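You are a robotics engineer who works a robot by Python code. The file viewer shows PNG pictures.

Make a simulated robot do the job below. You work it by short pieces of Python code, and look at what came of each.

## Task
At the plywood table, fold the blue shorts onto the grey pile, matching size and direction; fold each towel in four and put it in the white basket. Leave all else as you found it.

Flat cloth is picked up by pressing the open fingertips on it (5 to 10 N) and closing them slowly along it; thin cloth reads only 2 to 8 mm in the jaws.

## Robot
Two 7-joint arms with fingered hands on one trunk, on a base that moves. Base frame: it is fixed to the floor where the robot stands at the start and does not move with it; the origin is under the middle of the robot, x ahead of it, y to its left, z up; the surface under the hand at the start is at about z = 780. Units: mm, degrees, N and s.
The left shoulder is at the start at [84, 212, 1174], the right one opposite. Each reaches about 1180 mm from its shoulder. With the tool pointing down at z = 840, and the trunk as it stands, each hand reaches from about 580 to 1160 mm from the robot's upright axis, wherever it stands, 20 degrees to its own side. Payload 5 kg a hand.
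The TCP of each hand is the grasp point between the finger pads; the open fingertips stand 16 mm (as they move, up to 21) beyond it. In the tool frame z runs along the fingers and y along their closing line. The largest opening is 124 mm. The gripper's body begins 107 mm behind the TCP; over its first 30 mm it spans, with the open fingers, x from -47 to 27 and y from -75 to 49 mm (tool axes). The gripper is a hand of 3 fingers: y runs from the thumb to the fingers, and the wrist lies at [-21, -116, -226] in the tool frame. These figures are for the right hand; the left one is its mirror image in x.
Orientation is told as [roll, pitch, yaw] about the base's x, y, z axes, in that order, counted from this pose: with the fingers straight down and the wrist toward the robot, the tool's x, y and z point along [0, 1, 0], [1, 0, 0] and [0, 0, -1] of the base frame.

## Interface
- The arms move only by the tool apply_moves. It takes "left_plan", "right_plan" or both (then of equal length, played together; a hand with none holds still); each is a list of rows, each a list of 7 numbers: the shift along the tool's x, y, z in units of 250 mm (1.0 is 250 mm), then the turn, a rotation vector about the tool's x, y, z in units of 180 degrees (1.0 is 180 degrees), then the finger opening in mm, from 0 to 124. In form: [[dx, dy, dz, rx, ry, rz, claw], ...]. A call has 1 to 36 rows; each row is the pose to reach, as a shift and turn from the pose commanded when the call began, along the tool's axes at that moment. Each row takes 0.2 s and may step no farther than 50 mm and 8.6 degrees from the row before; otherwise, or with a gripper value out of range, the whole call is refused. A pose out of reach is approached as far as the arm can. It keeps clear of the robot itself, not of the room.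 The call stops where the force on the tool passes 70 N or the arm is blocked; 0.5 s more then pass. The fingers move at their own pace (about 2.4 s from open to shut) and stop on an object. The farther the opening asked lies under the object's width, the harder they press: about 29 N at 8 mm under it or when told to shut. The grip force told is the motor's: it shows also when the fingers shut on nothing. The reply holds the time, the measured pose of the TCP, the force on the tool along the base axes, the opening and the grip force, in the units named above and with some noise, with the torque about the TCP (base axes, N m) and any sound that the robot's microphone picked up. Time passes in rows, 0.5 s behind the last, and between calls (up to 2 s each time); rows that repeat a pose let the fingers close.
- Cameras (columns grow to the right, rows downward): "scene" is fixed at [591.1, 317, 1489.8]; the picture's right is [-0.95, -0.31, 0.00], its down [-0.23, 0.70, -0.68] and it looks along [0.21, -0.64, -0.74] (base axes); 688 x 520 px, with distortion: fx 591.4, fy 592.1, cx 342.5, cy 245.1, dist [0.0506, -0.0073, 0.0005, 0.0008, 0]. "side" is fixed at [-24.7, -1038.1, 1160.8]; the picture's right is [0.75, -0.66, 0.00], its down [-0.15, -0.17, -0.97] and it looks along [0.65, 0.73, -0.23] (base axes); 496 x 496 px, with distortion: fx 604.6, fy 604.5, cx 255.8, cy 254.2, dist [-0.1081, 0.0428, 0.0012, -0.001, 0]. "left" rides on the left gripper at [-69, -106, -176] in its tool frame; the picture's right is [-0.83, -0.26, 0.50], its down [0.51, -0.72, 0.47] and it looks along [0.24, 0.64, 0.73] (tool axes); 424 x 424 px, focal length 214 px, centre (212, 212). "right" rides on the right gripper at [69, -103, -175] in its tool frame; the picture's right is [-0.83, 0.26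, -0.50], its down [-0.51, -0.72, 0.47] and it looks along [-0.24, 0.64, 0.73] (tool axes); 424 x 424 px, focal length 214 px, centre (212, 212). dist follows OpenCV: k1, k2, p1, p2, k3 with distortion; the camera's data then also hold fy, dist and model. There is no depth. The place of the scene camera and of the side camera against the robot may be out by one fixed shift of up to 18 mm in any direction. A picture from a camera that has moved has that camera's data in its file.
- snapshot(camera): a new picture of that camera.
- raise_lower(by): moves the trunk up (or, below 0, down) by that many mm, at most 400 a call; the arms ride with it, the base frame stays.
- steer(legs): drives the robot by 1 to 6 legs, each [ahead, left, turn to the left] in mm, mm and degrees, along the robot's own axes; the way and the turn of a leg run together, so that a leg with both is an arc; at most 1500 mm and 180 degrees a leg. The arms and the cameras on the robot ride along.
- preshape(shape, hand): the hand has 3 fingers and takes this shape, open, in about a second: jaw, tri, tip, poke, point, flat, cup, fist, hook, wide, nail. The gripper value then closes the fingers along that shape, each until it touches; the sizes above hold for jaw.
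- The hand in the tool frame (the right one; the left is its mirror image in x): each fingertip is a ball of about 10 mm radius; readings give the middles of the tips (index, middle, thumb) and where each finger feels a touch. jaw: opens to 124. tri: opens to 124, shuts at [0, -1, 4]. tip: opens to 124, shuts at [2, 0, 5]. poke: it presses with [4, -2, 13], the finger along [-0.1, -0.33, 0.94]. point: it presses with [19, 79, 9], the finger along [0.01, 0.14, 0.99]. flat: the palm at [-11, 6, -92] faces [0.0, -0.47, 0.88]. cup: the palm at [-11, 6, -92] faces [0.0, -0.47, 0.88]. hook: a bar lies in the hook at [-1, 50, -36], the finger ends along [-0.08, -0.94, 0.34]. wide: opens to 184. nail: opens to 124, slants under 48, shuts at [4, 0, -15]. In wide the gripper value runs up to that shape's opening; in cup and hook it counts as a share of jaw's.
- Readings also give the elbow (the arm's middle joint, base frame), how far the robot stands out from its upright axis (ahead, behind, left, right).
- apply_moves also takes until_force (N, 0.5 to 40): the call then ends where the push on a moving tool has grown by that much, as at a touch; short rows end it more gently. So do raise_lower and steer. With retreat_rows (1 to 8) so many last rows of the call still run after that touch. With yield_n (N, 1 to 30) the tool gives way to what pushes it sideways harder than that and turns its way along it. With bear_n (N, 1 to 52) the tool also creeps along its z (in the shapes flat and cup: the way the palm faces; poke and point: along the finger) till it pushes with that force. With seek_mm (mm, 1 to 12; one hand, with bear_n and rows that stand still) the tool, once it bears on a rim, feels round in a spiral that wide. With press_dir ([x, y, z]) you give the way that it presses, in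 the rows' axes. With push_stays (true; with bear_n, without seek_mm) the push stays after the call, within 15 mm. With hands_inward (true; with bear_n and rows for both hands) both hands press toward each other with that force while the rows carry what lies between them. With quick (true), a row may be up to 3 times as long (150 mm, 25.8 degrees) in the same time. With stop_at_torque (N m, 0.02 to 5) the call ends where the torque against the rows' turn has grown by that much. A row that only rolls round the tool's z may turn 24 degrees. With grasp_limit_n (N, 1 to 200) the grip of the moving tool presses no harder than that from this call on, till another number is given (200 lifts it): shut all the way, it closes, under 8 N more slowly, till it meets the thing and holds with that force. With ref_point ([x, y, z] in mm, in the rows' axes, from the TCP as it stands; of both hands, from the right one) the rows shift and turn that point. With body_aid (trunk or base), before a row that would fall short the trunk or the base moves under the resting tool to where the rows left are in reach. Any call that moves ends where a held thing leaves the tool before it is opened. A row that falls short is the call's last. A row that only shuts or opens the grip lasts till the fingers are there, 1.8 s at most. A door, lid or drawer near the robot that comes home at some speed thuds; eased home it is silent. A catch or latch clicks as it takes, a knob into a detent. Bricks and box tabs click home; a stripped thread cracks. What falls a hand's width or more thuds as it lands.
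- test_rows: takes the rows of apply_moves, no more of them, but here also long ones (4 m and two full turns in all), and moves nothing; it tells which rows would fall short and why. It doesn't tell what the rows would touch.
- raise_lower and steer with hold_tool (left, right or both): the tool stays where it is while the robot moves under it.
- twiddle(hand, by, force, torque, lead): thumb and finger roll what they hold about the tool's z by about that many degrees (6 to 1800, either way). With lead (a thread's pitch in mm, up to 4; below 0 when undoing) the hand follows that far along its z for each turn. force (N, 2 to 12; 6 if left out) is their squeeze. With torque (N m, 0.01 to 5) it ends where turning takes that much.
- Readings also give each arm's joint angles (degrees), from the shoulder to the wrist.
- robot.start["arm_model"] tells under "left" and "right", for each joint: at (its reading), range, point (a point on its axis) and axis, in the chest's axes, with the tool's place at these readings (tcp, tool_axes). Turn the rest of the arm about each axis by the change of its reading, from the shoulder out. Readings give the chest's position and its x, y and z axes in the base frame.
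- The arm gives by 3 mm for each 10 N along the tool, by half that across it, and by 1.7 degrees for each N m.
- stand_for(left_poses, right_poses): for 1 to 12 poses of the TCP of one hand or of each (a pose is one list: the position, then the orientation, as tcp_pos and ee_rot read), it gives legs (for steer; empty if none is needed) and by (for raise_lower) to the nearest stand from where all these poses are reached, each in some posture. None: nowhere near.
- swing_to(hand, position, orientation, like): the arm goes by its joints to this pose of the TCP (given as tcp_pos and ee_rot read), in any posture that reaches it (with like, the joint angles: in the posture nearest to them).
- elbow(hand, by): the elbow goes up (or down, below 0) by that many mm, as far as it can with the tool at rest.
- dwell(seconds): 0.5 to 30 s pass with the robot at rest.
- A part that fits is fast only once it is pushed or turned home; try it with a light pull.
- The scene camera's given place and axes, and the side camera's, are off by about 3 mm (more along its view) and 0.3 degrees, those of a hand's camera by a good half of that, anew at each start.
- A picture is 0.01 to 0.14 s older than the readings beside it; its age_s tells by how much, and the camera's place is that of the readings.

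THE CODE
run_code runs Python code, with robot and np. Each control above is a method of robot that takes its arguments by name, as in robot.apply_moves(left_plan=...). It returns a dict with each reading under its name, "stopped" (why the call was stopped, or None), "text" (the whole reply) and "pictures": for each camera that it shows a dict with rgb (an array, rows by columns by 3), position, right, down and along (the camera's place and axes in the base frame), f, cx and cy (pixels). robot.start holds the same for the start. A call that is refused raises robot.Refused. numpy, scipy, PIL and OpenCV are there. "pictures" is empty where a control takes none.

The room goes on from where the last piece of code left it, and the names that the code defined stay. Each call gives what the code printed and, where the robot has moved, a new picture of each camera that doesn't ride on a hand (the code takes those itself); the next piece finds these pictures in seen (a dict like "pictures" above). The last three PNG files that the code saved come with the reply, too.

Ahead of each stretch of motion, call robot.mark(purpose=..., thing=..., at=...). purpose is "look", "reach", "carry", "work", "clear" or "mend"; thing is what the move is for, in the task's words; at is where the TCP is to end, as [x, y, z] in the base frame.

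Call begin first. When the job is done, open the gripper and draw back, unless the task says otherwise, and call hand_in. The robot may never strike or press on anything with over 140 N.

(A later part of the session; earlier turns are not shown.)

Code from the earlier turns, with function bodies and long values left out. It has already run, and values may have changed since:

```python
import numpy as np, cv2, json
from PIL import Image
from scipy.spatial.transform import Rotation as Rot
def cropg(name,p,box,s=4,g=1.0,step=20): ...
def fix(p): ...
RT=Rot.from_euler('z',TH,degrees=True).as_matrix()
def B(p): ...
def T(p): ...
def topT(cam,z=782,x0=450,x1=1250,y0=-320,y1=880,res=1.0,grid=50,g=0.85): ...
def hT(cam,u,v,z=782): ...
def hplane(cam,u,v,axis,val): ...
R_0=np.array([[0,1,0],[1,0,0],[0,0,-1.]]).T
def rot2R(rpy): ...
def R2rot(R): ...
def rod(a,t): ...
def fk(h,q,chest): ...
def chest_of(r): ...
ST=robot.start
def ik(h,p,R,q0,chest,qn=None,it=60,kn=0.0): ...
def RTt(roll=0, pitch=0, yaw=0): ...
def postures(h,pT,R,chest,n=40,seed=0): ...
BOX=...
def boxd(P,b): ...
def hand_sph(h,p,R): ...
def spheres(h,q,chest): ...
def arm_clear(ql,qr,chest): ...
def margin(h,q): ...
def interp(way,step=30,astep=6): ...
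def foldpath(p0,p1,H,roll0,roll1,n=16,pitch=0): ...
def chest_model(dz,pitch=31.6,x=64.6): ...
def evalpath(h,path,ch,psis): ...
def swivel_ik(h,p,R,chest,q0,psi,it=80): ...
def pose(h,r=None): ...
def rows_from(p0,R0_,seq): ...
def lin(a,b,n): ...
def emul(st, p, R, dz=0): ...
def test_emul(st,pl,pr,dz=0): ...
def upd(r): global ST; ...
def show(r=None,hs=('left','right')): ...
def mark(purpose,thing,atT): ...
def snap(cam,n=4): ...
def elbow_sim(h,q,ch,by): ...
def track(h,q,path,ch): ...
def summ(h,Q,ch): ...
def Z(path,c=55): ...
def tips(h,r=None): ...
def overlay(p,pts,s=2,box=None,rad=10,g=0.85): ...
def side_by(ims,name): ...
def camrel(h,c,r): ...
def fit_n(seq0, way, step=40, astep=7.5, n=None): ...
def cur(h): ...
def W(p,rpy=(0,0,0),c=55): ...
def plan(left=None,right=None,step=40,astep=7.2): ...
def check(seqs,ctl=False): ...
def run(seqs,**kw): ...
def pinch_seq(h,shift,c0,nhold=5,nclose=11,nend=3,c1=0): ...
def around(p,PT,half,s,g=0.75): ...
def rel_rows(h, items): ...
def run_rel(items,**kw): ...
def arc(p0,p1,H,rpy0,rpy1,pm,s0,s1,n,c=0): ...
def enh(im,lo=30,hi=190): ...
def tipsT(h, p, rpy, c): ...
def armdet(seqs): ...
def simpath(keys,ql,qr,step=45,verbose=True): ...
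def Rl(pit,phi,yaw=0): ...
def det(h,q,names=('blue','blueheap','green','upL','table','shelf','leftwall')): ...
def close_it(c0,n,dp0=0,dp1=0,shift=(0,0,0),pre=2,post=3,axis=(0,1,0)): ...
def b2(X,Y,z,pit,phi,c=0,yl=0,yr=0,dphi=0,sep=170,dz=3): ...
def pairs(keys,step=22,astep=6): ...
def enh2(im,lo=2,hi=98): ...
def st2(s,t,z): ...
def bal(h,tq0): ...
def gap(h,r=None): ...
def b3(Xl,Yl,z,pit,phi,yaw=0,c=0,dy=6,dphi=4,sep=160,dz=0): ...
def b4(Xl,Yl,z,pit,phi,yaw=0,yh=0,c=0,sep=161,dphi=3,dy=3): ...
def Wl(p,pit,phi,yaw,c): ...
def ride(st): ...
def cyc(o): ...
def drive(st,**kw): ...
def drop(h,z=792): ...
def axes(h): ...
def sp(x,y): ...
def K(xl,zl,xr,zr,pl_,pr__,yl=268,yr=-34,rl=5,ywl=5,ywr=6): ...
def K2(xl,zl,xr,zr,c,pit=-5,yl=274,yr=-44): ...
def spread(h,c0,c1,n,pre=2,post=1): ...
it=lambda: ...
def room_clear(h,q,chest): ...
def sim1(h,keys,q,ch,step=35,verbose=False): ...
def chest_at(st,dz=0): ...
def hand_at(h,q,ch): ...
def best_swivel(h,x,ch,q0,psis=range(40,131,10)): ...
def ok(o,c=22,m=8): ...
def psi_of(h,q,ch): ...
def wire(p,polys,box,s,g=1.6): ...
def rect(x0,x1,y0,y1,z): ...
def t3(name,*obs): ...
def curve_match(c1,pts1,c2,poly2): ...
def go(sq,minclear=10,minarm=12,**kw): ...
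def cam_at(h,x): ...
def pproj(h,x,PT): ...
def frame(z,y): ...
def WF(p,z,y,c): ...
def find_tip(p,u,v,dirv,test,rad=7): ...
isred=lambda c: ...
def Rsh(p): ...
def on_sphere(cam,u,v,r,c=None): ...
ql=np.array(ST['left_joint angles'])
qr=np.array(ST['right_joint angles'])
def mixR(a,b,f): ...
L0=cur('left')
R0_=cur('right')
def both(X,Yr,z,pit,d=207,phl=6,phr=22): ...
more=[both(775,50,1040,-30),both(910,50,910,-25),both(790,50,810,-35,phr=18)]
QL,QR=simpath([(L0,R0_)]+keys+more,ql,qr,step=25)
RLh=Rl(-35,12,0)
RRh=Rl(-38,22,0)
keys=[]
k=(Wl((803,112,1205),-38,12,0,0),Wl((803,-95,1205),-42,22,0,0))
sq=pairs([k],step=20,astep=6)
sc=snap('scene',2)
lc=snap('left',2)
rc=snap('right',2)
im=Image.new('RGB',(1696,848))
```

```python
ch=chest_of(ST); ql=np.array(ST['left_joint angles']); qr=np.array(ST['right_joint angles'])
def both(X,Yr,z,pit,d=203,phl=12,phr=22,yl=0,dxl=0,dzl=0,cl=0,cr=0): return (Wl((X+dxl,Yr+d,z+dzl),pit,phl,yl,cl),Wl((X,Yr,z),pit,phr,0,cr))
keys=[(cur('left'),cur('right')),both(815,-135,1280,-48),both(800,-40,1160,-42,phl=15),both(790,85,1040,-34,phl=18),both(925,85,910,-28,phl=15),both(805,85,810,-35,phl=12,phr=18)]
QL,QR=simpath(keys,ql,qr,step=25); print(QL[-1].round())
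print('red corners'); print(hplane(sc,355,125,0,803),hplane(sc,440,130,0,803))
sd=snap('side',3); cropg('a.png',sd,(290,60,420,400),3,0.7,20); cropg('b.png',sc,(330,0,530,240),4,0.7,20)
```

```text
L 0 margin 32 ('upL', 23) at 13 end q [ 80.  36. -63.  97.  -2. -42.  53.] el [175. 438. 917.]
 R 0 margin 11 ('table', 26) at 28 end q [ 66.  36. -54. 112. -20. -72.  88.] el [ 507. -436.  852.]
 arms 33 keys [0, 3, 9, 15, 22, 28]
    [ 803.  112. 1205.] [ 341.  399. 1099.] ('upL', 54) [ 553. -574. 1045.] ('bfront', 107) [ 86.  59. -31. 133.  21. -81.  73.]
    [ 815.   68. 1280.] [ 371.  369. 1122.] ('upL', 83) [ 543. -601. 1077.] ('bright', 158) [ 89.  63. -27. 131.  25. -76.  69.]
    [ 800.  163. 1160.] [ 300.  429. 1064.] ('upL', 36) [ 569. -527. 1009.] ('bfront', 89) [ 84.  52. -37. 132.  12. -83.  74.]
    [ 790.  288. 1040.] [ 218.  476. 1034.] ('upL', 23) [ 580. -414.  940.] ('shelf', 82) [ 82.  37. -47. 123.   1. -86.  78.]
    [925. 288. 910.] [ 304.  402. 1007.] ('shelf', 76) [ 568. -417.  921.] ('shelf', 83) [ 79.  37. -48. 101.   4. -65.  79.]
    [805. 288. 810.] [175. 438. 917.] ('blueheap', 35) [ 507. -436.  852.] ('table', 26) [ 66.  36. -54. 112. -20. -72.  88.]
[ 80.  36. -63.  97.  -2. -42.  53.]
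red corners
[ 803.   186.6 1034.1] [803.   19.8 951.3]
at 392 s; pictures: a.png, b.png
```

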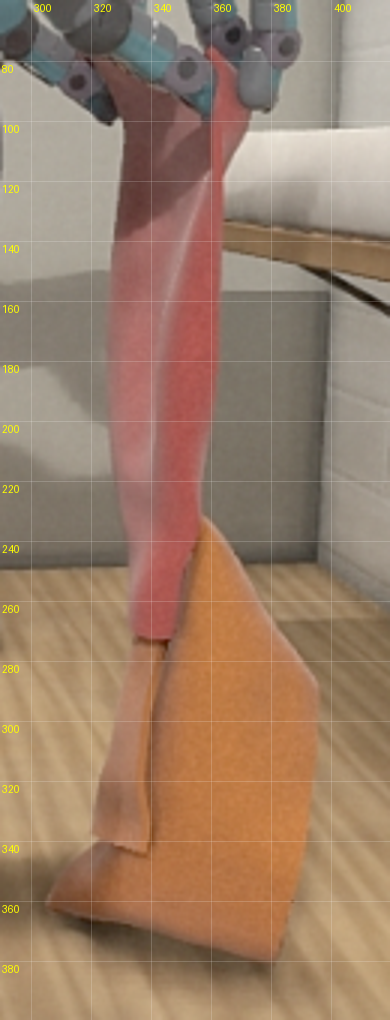

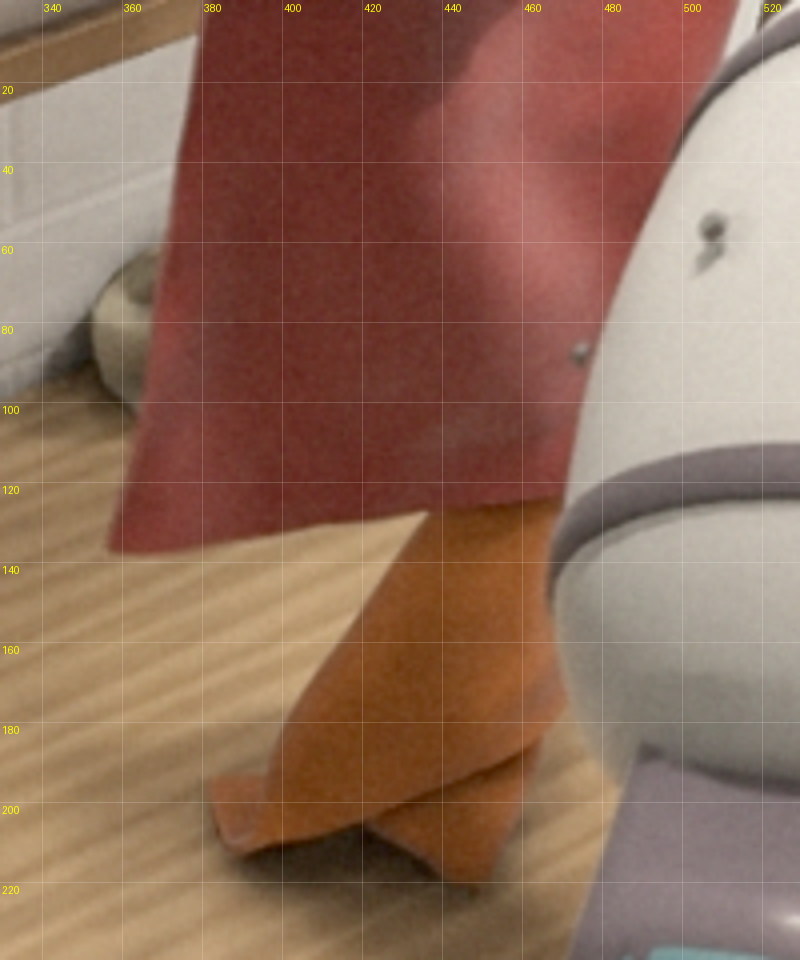

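```python
sq=pairs([both(810,-135,1280,-48,phl=10)],step=14,astep=4)
mark('work','red towel',(810,-135,1280))
r=go(sq)
print(gap('left'),gap('right'))
```

```text
left 7 err 0 margin 35 ('upL', 57) at 0 end q [112.  17. -57. 109.  14. -77.  50.] el [ 366.  374. 1117.]
right 7 err 0 margin 11 ('bfront', 113) at 0 end q [ 89.  64. -27. 132.  25. -76.  69.] el [ 542. -602. 1078.]
arms 49
t 393.6 stopped None base [-79.6, -127.9, -9.7] chest [-13.3, -142.3, 1184.1]
  left T [ 810.    68.3 1279.7] rpy [  9.8 -48.    0.1] F [ 1.3 -1.4 -0.7] w 0.0 g 29.0 el [ 366.  375. 1117.] q [112.  18. -57. 109.  14. -77.  50.] ('upL', 77)
  right T [ 810.4 -135.1 1280.6] rpy [ 21.5 -47.9   0.5] F [-0.3  1.6 -0.2] w 0.0 g 29.0 el [ 543. -603. 1080.] q [ 89.  64. -27. 132.  25. -76.  69.] ('bright', 161)
  extra {"left joints allow a turn about the tool's z of": [230.0, -80.0], "right joints allow a turn about the tool's z of": [90.0, -240.0]}
[13.7 14.1] [12.7 13. ]
at 394 s; pictures: scene, side
```

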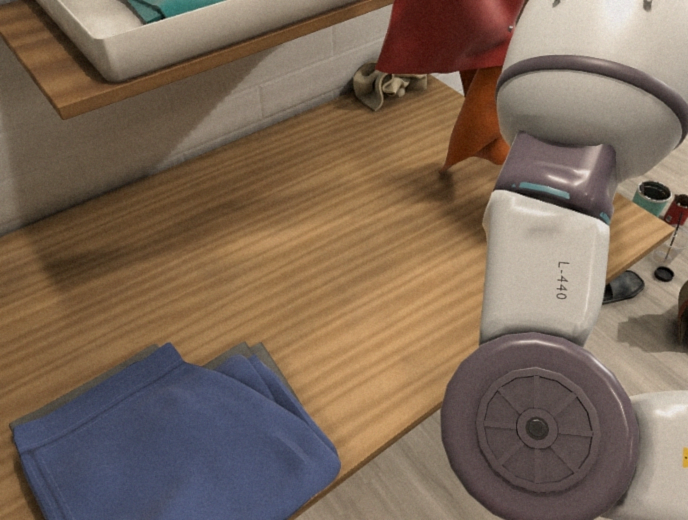

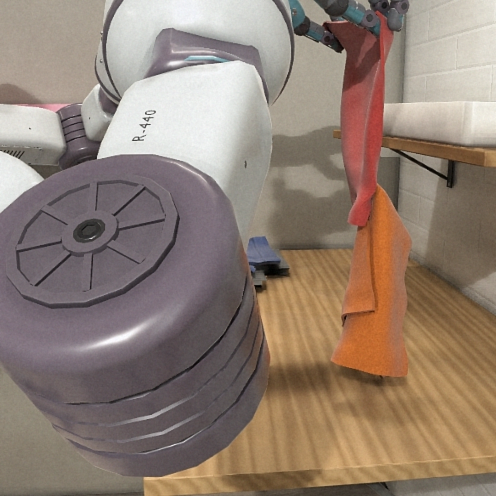

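```python
sq=pairs([both(805,-105,1205,-44,phl=12),both(795,-10,1120,-38,phl=15),both(790,85,1060,-32,phl=17)],step=18,astep=4)
mark('work','red towel',(790,85,1060))
r=go(sq)
print(gap('left'),gap('right'))
```

```text
left 20 err 0 margin 32 ('upL', 11) at 19 end q [101.  38. -61. 108.  22. -65.  41.] el [ 225.  477. 1048.]
right 20 err 0 margin 10 ('shelf', 79) at 19 end q [ 85.  37. -47. 123.   5. -89.  77.] el [ 591. -406.  954.]
arms 37
t 398.3 stopped None base [-79.5, -127.8, -9.7] chest [-13.9, -142.0, 1185.6]
  left T [ 790.5  288.3 1060. ] rpy [ 16.7 -32.3   0.3] F [ 0.9 -0.8 -0.5] w 0.0 g 29.0 el [ 224.  478. 1049.] q [100.  38. -62. 108.  21. -64.  42.] ('upL', 10)
  right T [ 790.2   85.9 1060. ] rpy [ 22.2 -32.1  -0.4] F [ 0.3  1.5 -0.4] w 0.0 g 29.1 el [ 590. -405.  953.] q [ 84.  36. -46. 123.   5. -89.  77.] ('shelf', 79)
  extra {"left joints allow a turn about the tool's z of": [220.0, -80.0], "right joints allow a turn about the tool's z of": [40.0, -270.0]}
[13.3 13.7] [12.7 13. ]
at 398 s; pictures: scene, side
```

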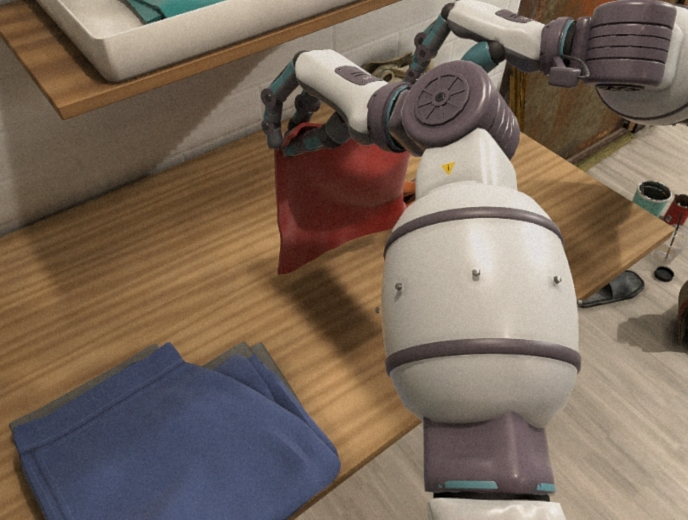

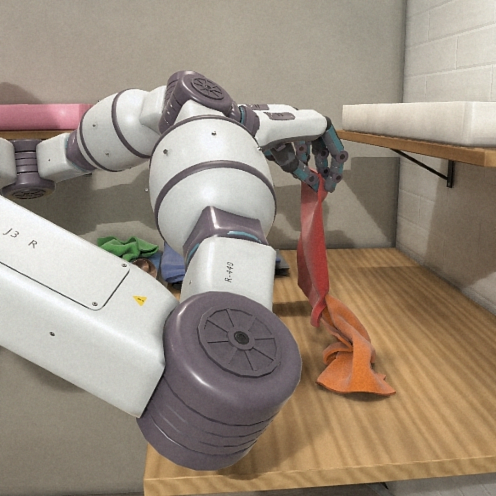

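```python
sc=snap('scene',3); lc=snap('left',3); rc=snap('right',3); sd=snap('side',3)
im=Image.new('RGB',(1696,848)); im.paste(cropg(None,lc,(0,0,424,424),2,0.7,40),(0,0)); im.paste(cropg(None,rc,(0,0,424,424),2,0.7,40),(848,0)); im.save('c.png')
cropg('a.png',sd,(270,160,450,430),4,0.7,20); cropg('b.png',sc,(220,60,560,320),4,0.7,20)
```

```text
at 400 s; pictures: c.png, a.png, b.png
```

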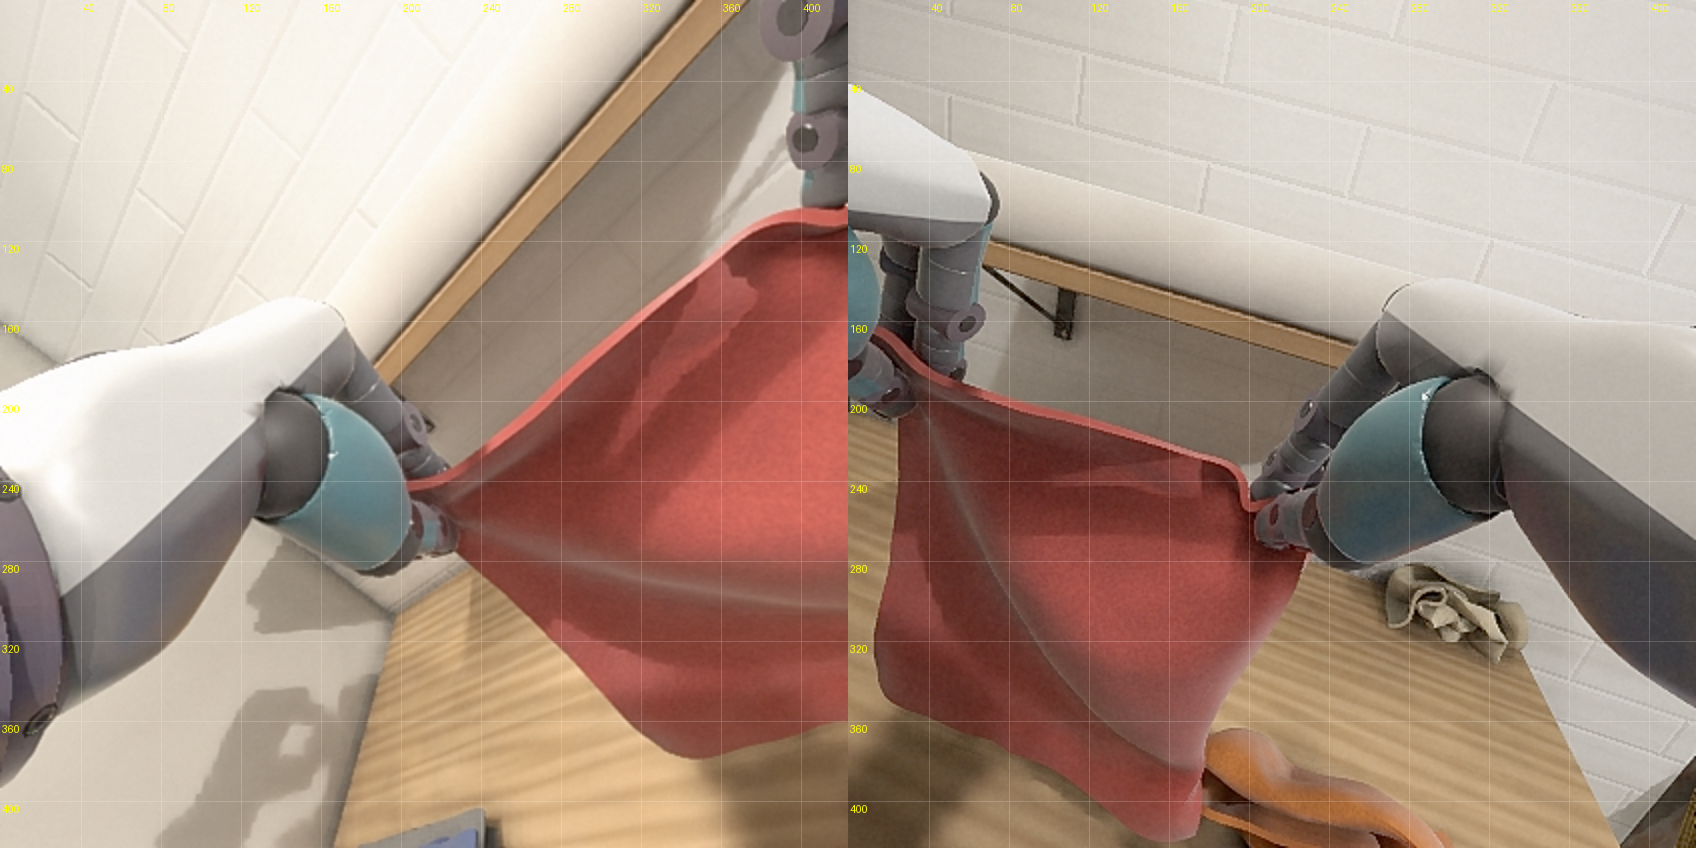

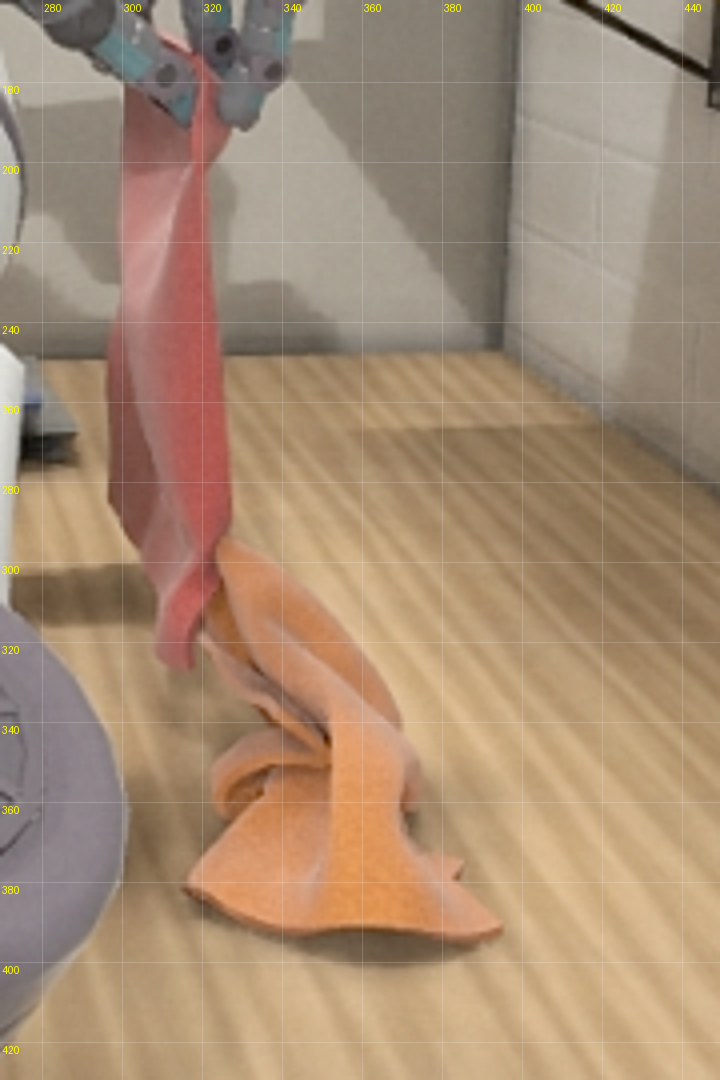

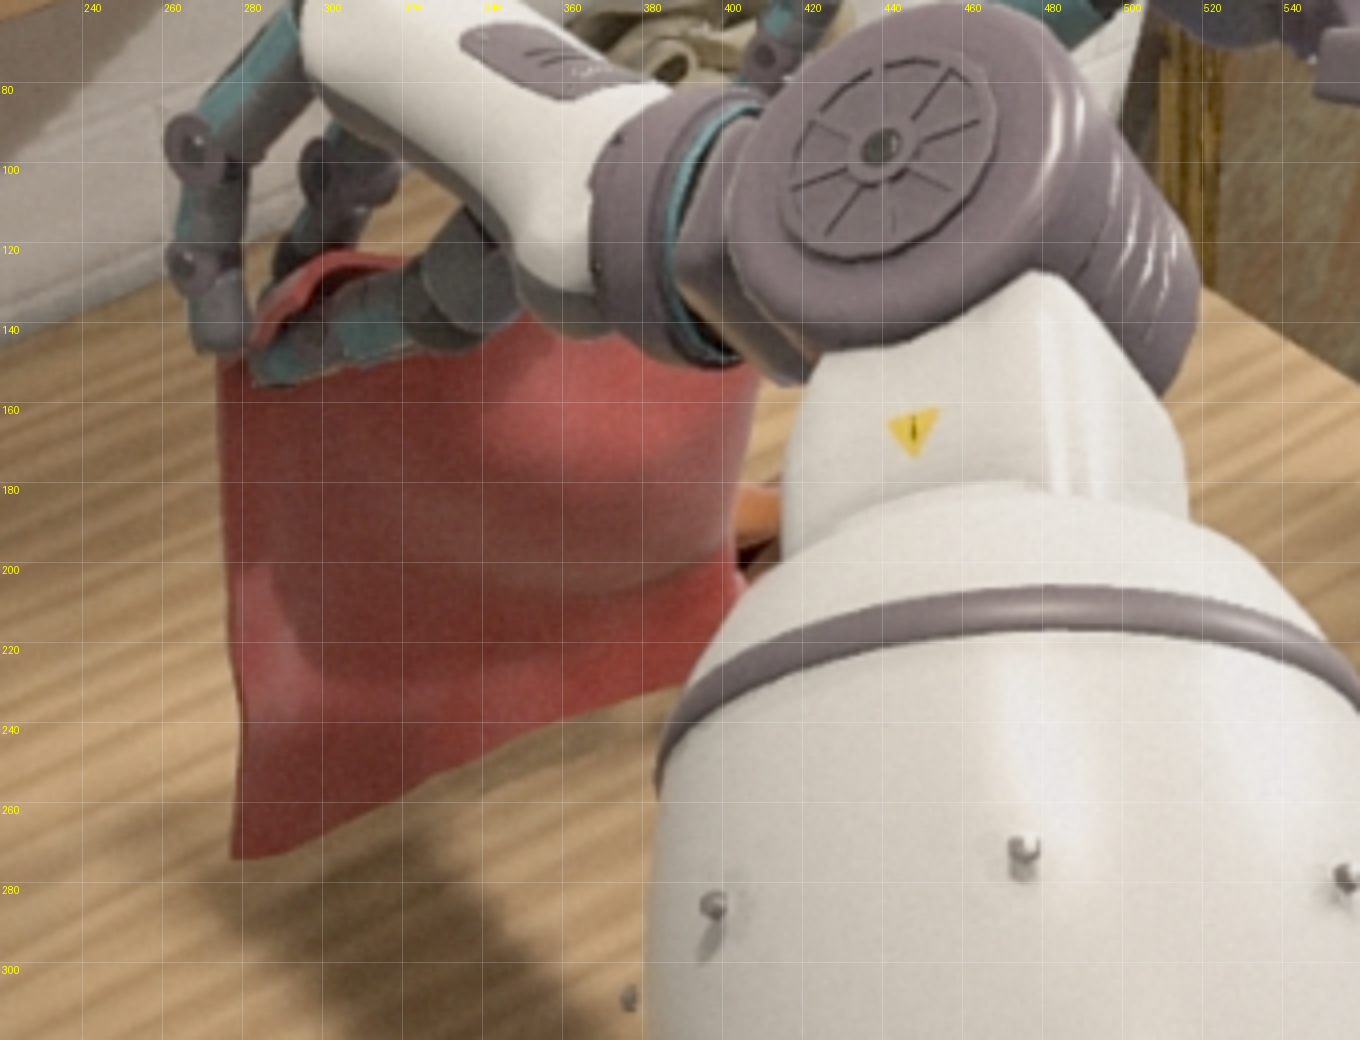

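```python
cropg('a.png',rc,(0,280,260,424),5,0.6,20); cropg('b.png',lc,(260,280,424,424),5,0.6,20)
t3('BL',(sc,277,274),(sd,296.5,283)); t3('BL',(sc,277,274),(lc,345,378)); t3('BL',(sc,277,274),(rc,15,345)); t3('BL',(lc,345,378),(rc,15,345))
t3('BR',(sd,316,326),(rc,172,415)); t3('link',(sd,324,296),(rc,178,383)); t3('link',(sd,324,296),(sc,403,200))
for u,v in [(300,266),(330,252),(360,239),(385,231)]: print(hplane(sc,u,v,2,820).round(),hplane(sc,u,v,2,810).round())
print(T(tips('left')).round(),T(tips('right')).round())
```

```text
BL [802. 326. 823.] [[np.float64(2.0), np.float64(3.5)], [np.float64(2.3), np.float64(-1.7)]]
BL [807. 320. 809.] [[np.float64(4.4), np.float64(5.1)], [np.float64(-6.2), np.float64(-8.5)]]
BL [807. 324. 818.] [[np.float64(2.1), np.float64(2.8)], [np.float64(2.5), np.float64(-4.1)]]
BL [774. 295. 856.] [[np.float64(-1.8), np.float64(-4.3)], [np.float64(-3.1), np.float64(3.3)]]
BR [787.  80. 815.] [[np.float64(0.9), np.float64(-0.4)], [np.float64(-0.5), np.float64(1.6)]]
link [798.  85. 865.] [[np.float64(-0.9), np.float64(0.6)], [np.float64(0.6), np.float64(-1.7)]]
link [797.  94. 859.] [[np.float64(-2.7), np.float64(2.1)], [np.float64(-1.8), np.float64(-3.3)]]
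[803. 288. 820.] [811. 283. 810.]
[799. 235. 820.] [806. 229. 810.]
[792. 181. 820.] [800. 175. 810.]
[782. 138. 820.] [789. 131. 810.]
[[ 797.  281. 1054.]
 [ 793.  307. 1062.]
 [ 783.  292. 1052.]] [[ 795.   96. 1060.]
 [ 799.   74. 1054.]
 [ 785.   88. 1052.]]
at 400 s; pictures: a.png, b.png
```

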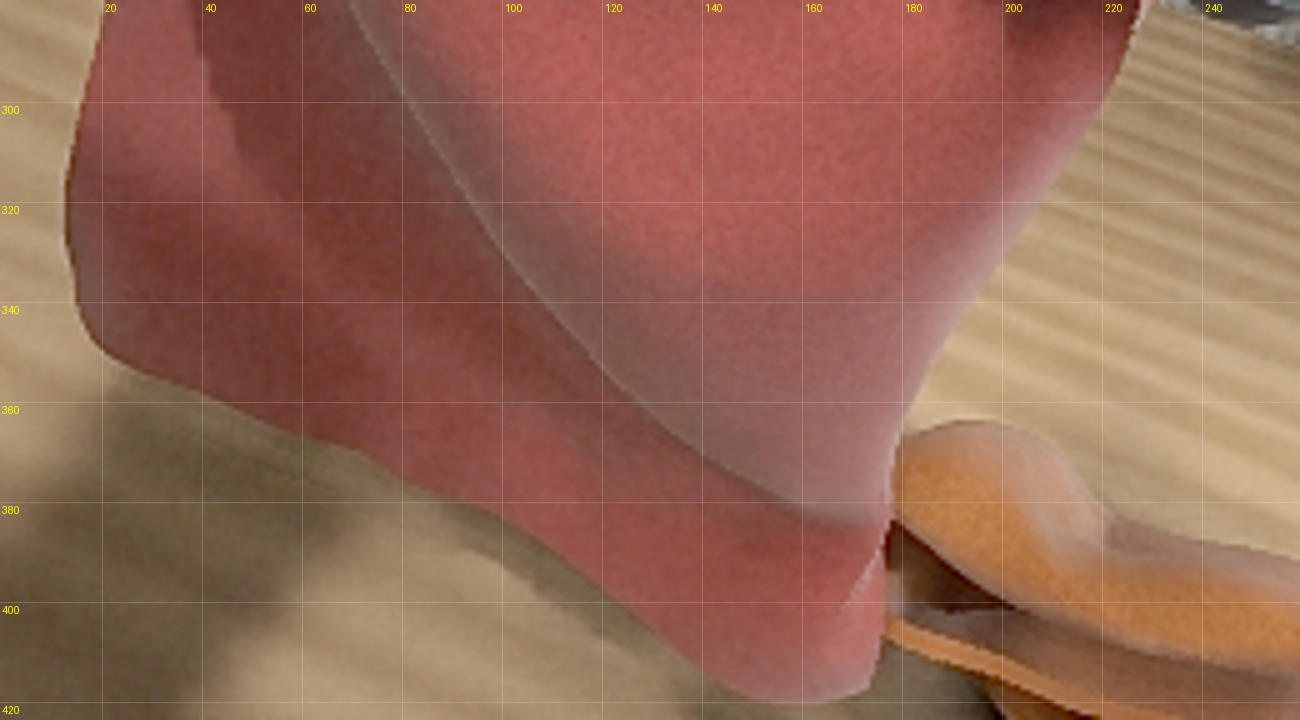

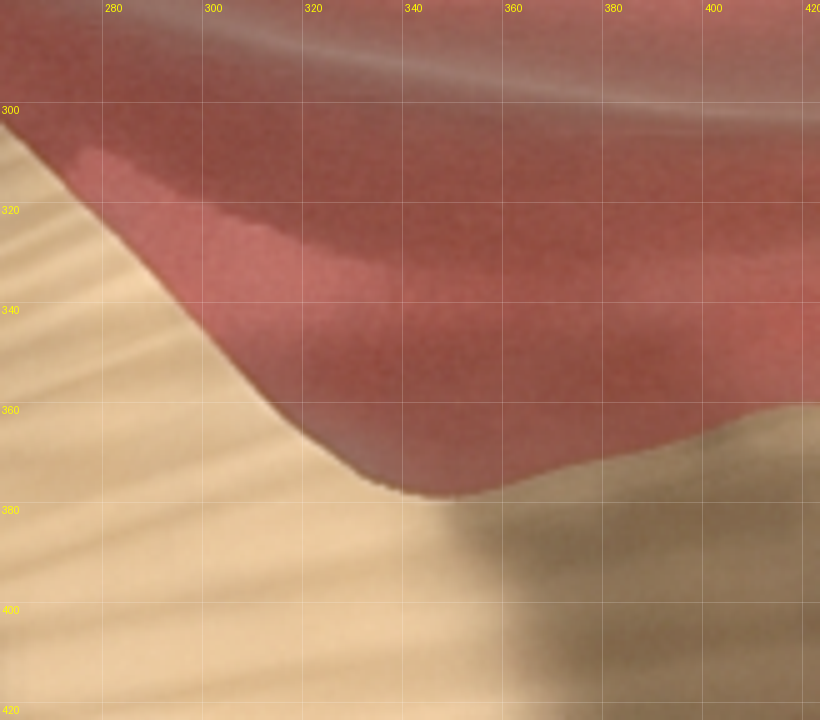

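```python
sq=pairs([both(797,85,1032,-31,phl=16),both(828,85,1008,-30,phl=15),both(880,85,958,-27,phl=12),both(936,85,903,-24,phl=10,phr=20)],step=14,astep=4)
mark('work','red towel',(936,85,903))
check(sq)
r=go(sq,minclear=9)
print(gap('left'),gap('right'))
sc=snap('scene',3); lc=snap('left',3); rc=snap('right',3); sd=snap('side',3)
im=Image.new('RGB',(1696,848)); im.paste(cropg(None,lc,(0,0,424,424),2,0.7,40),(0,0)); im.paste(cropg(None,rc,(0,0,424,424),2,0.7,40),(848,0)); im.save('c.png')
cropg('a.png',sd,(270,200,470,430),4,0.7,20); cropg('b.png',sc,(180,100,520,340),4,0.7,20)
```

```text
left 18 err 0 margin 37 ('upL', 13) at 0 end q [100.  23. -67.  75.  29. -46.  33.] el [ 316.  396. 1018.]
right 18 err 0 margin 21 ('shelf', 46) at 9 end q [ 81.  35. -48.  98.   8. -67.  76.] el [ 575. -404.  928.]
arms 37
left 18 err 0 margin 37 ('upL', 13) at 0 end q [100.  23. -67.  75.  29. -46.  33.] el [ 316.  396. 1018.]
right 18 err 0 margin 21 ('shelf', 46) at 9 end q [ 81.  35. -48.  98.   8. -67.  76.] el [ 575. -404.  928.]
arms 37
t 403.7 stopped None base [-79.5, -127.8, -9.6] chest [-12.9, -141.8, 1184.3]
  left T [936.7 288.3 902.9] rpy [ 10.2 -24.   -0.4] F [ 0.9 -1.2 -0.4] w 0.0 g 29.2 el [ 316.  396. 1017.] q [100.  23. -66.  75.  29. -46.  32.] ('shelf', 71)
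  right T [936.5  86.4 903. ] rpy [ 19.8 -24.    0.4] F [ 0.2  1.4 -0.2] w 0.0 g 28.7 el [ 577. -403.  928.] q [ 81.  35. -48.  98.   8. -67.  75.] ('shelf', 81)
  extra {"left joints allow a turn about the tool's z of": [90.0, -90.0], "right joints allow a turn about the tool's z of": [80.0, -60.0]}
[13.3 13.7] [13.4 13. ]
at 404 s; pictures: scene, side, c.png, a.png, b.png
```

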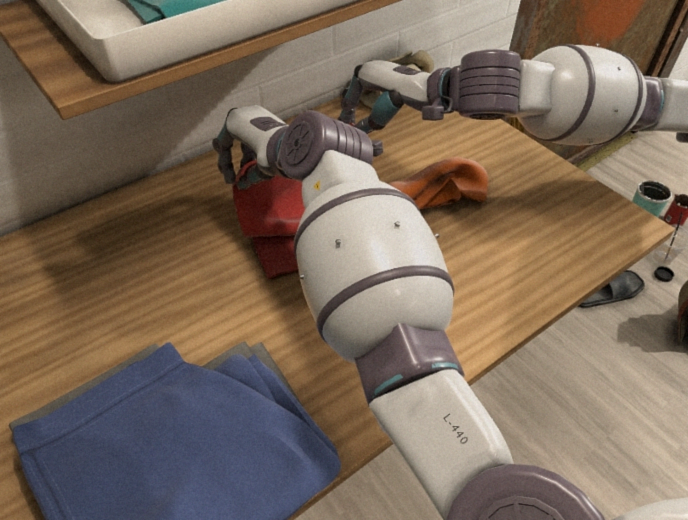

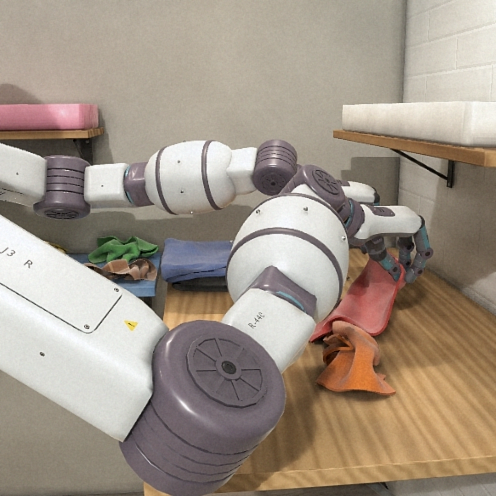

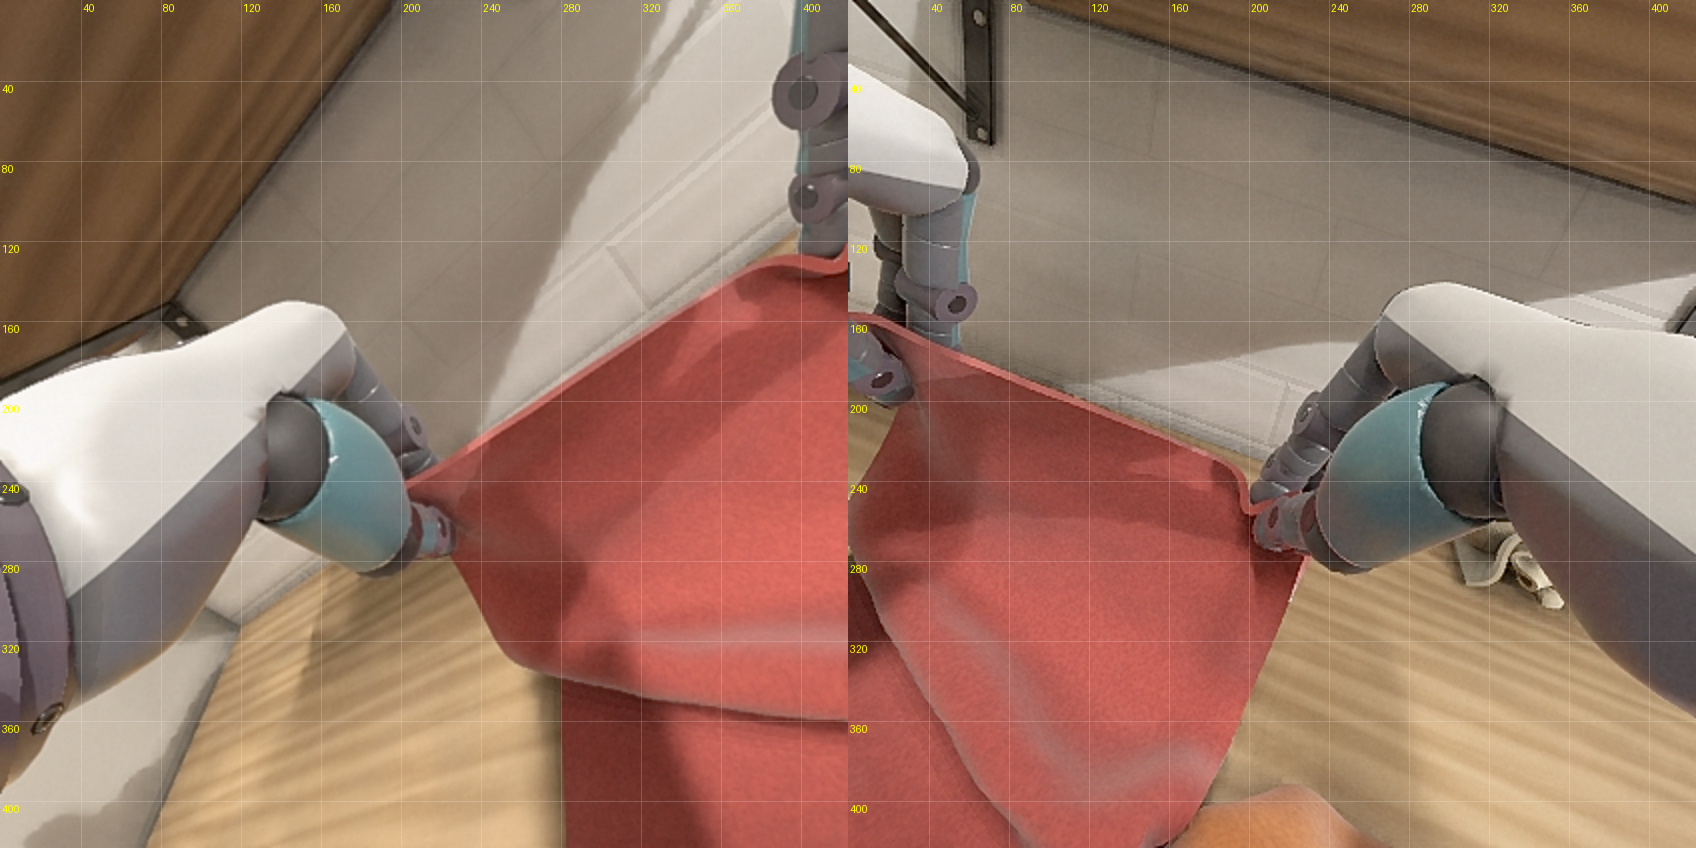

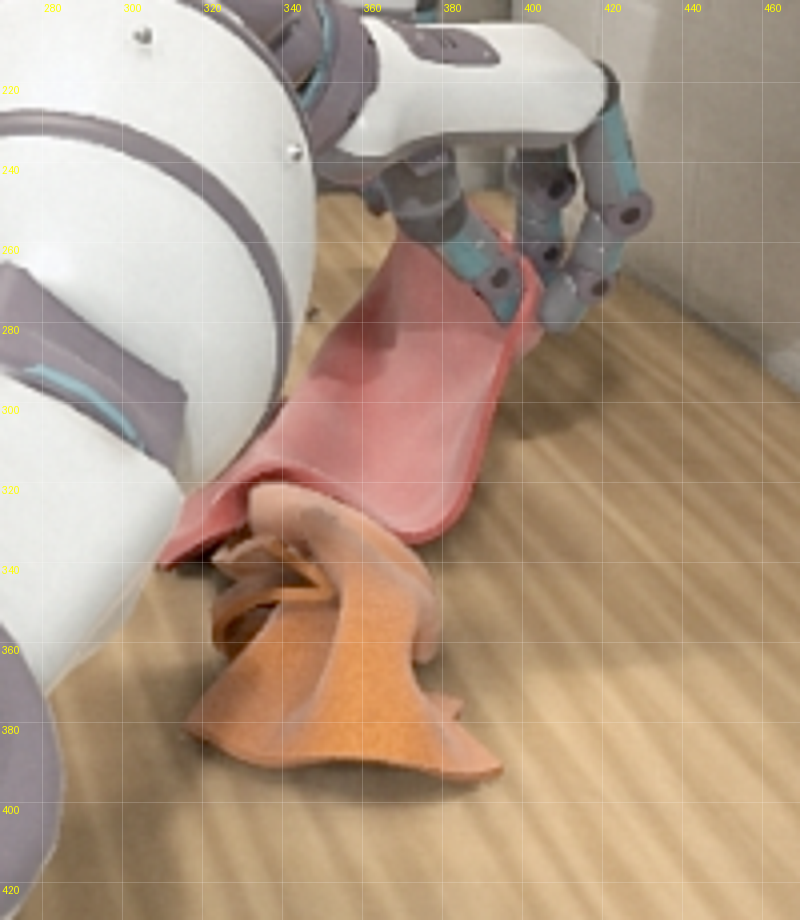

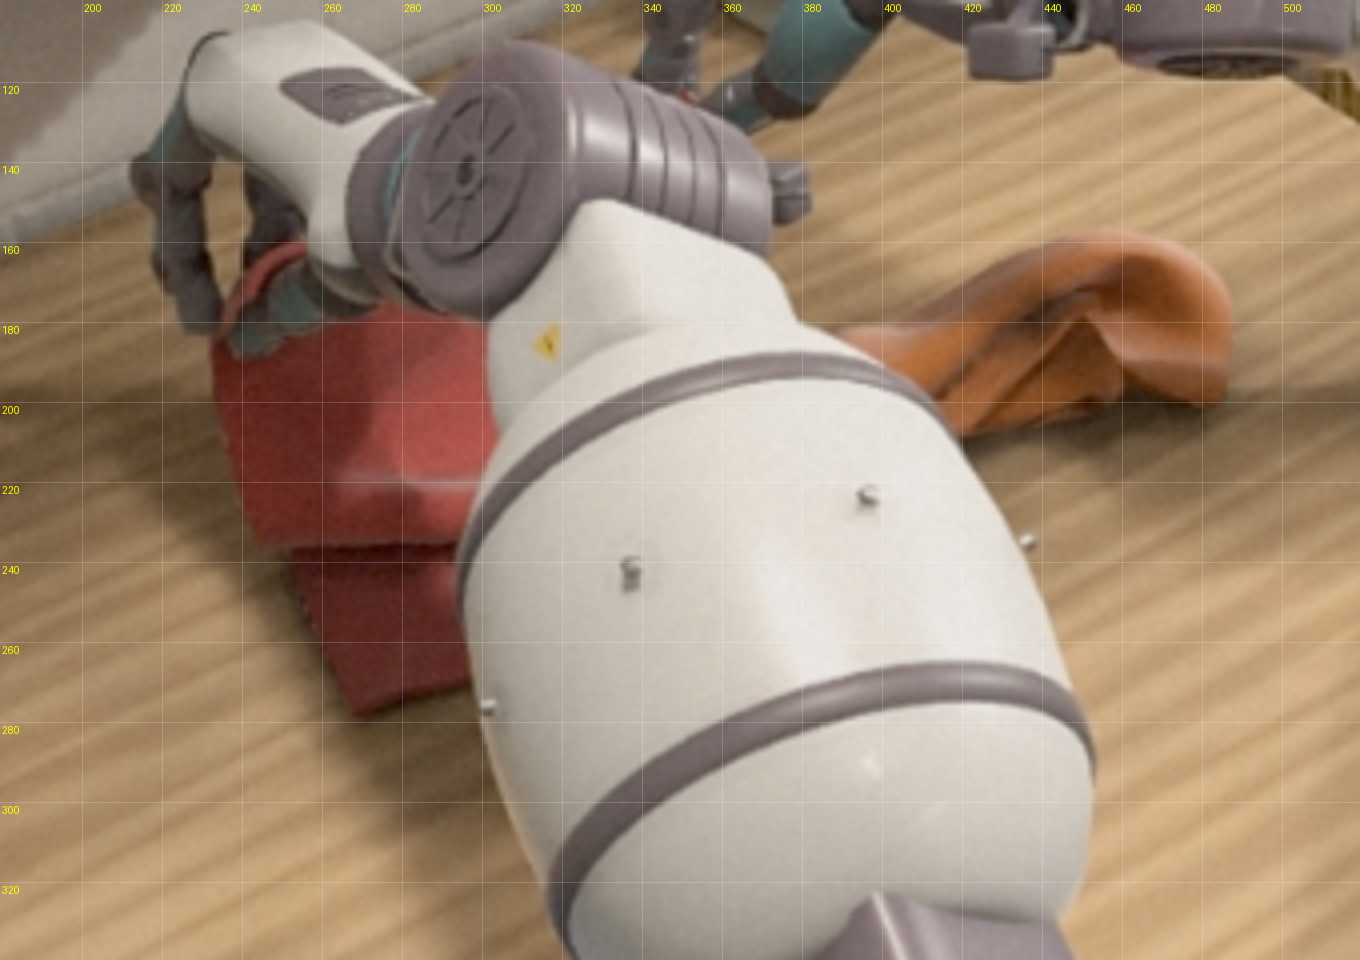

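```python
print('BL',hT(sc,268,278,784).round(),'hem',hT(sc,297,270,784).round(),'left edge',hT(sc,252,237,784).round())
print('left edge in lc',hT(lc,282,424,784).round(),hT(lc,280,342,784).round())
t3('S nose',(sc,244,235),(lc,255,328))
print('BR',hT(sd,309,341,784).round(), hplane(sd,309,341,1,75).round())
for u,v in [(337,317),(355,324),(375,335),(386,320),(393,295)]: print((u,v),hplane(sd,u,v,1,72).round())
cropg('a.png',sc,(215,160,315,290),8,0.55,10)
cropg('b.png',sd,(295,250,415,360),8,0.7,10)
```

```text
BL [840. 326. 784.] hem [826. 280. 784.] left edge [931. 300. 784.]
left edge in lc [839. 319. 784.] [902. 302. 784.]
S nose [917. 318. 808.] [[np.float64(1.2), np.float64(1.7)], [np.float64(-1.8), np.float64(-2.8)]]
BR [776.  88. 784.] [773.  75. 789.]
(337, 317) [820.  72. 832.]
(355, 324) [852.  72. 818.]
(375, 335) [889.  72. 796.]
(386, 320) [907.  72. 822.]
(393, 295) [917.  72. 867.]
at 404 s; pictures: a.png, b.png
```

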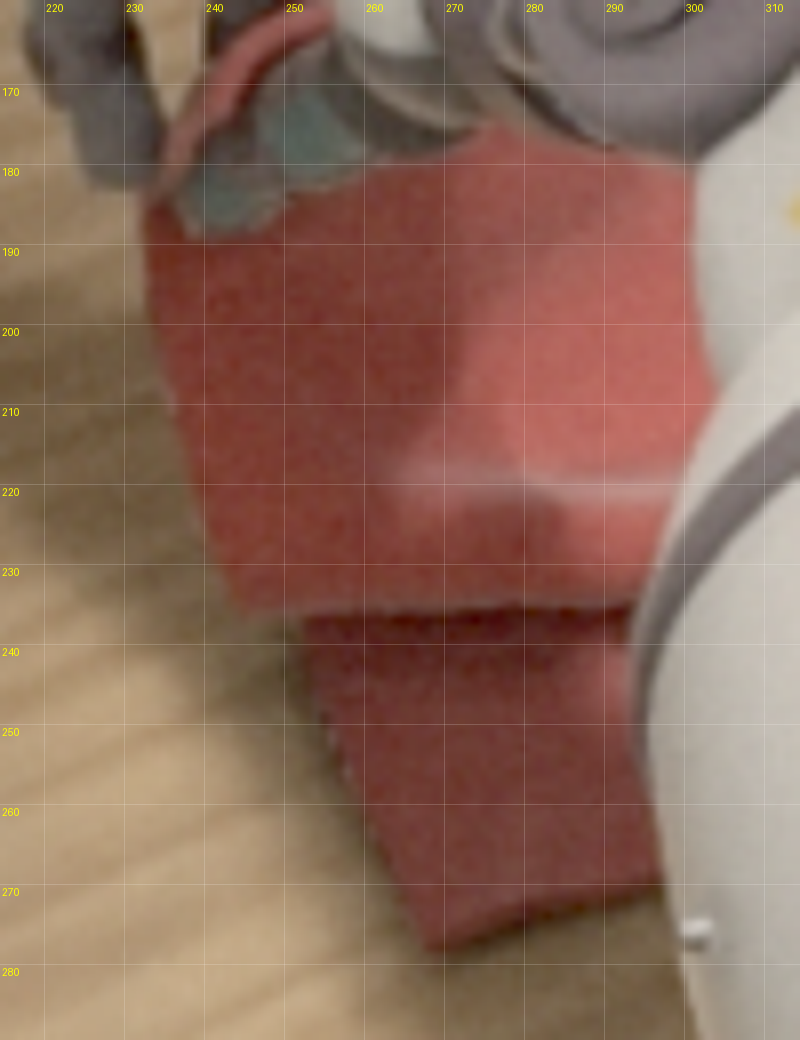

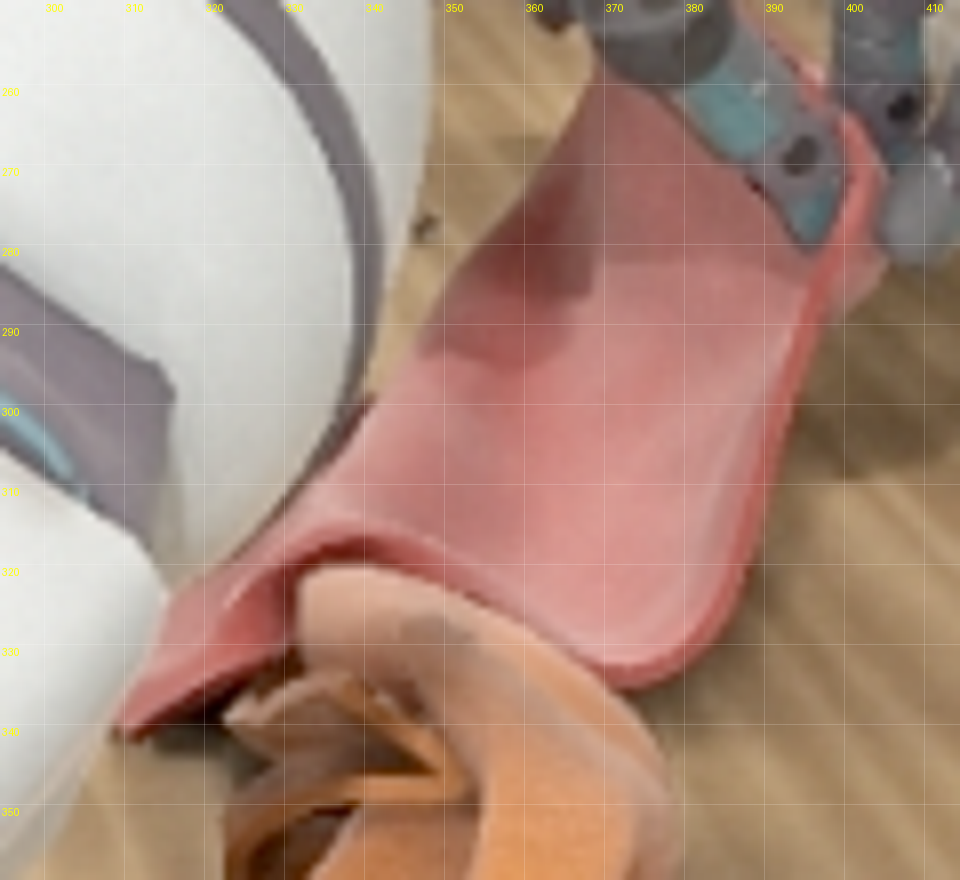

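```python
ch=chest_of(ST); ql=np.array(ST['left_joint angles']); qr=np.array(ST['right_joint angles'])
print([ (k,type(v)) for k,v in robot.start['arm_model']['left'].items()] if isinstance(robot.start['arm_model']['left'],dict) else type(robot.start['arm_model']['left']))
for X,Y,yaw,pit in [(875,190,-106,0),(875,190,-106,-10),(875,190,-90,0),(903,200,-90,0),(903,200,-90,-10),(903,200,-90,-15)]:
    Rm=RT@Rot.from_euler('y',pit,degrees=True).as_matrix()@Rot.from_euler('z',yaw,degrees=True).as_matrix()@R_0
    keys=[cur('left'),W((820,300,880),(0,-20,0),60),(B(np.array([X-20,Y+20,860.])),Rm,75),(B(np.array([X,Y,800.])),Rm,75)]
    print(X,Y,yaw,pit); Q=sim1('left',keys,ql,ch)
    print('    ',[(a,b,c,d) for a,b,c,d,q in best_swivel('left',keys[-1],ch,Q[-1])])
```

```text
[('at', <class 'list'>), ('range', <class 'list'>), ('point', <class 'list'>), ('axis', <class 'list'>), ('slides', <class 'list'>), ('tcp', <class 'list'>), ('tool_axes', <class 'list'>)]
875 190 -106 0
  left 122 margin 1 ('shelf', -57) at 15 end q [ 110.   -2.  -74.   20.  106.  -97. -109.] el [ 444.  226. 1089.] [0, 3, 16, 18]
     []
875 190 -106 -10
  left 6 margin 8 ('shelf', -21) at 16 end q [ 111.   -6.  -74.   10.  106.  -91. -120.] el [ 455.  194. 1098.] [0, 3, 16, 18]
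     []
875 190 -90 0
  left 20 margin 1 ('shelf', -25) at 14 end q [ 112.   -9.  -73.    3.  107.  -91. -105.] el [ 462.  171. 1105.] [0, 3, 14, 16]
     []
903 200 -90 0
  left 52 margin 1 ('shelf', -35) at 13 end q [110.  -1. -72.  20. 106. -89. -97.] el [ 440.  234. 1085.] [0, 3, 14, 16]
     []
903 200 -90 -10
  left 20 margin 15 ('shelf', -16) at 14 end q [ 109.   -1.  -72.   20.  107.  -81. -104.] el [ 439.  236. 1082.] [0, 3, 14, 16]
     []
903 200 -90 -15
  left 0 margin 23 ('shelf', 2) at 14 end q [ 108.    2.  -71.   25.  107.  -76. -105.] el [ 429.  258. 1073.] [0, 3, 14, 16]
     [(40, 32, 22, 1047), (50, 32, 23, 1055), (60, 32, 23, 1064), (70, 32, 23, 1074), (80, 32, 23, 1084), (90, 32, 23, 1096), (100, 32, 23, 1107), (110, 32, 16, 1117), (120, 32, 5, 1127), (130, 31, 1, 1132)]
at 404 s; pictures: none, as the robot has not moved
```

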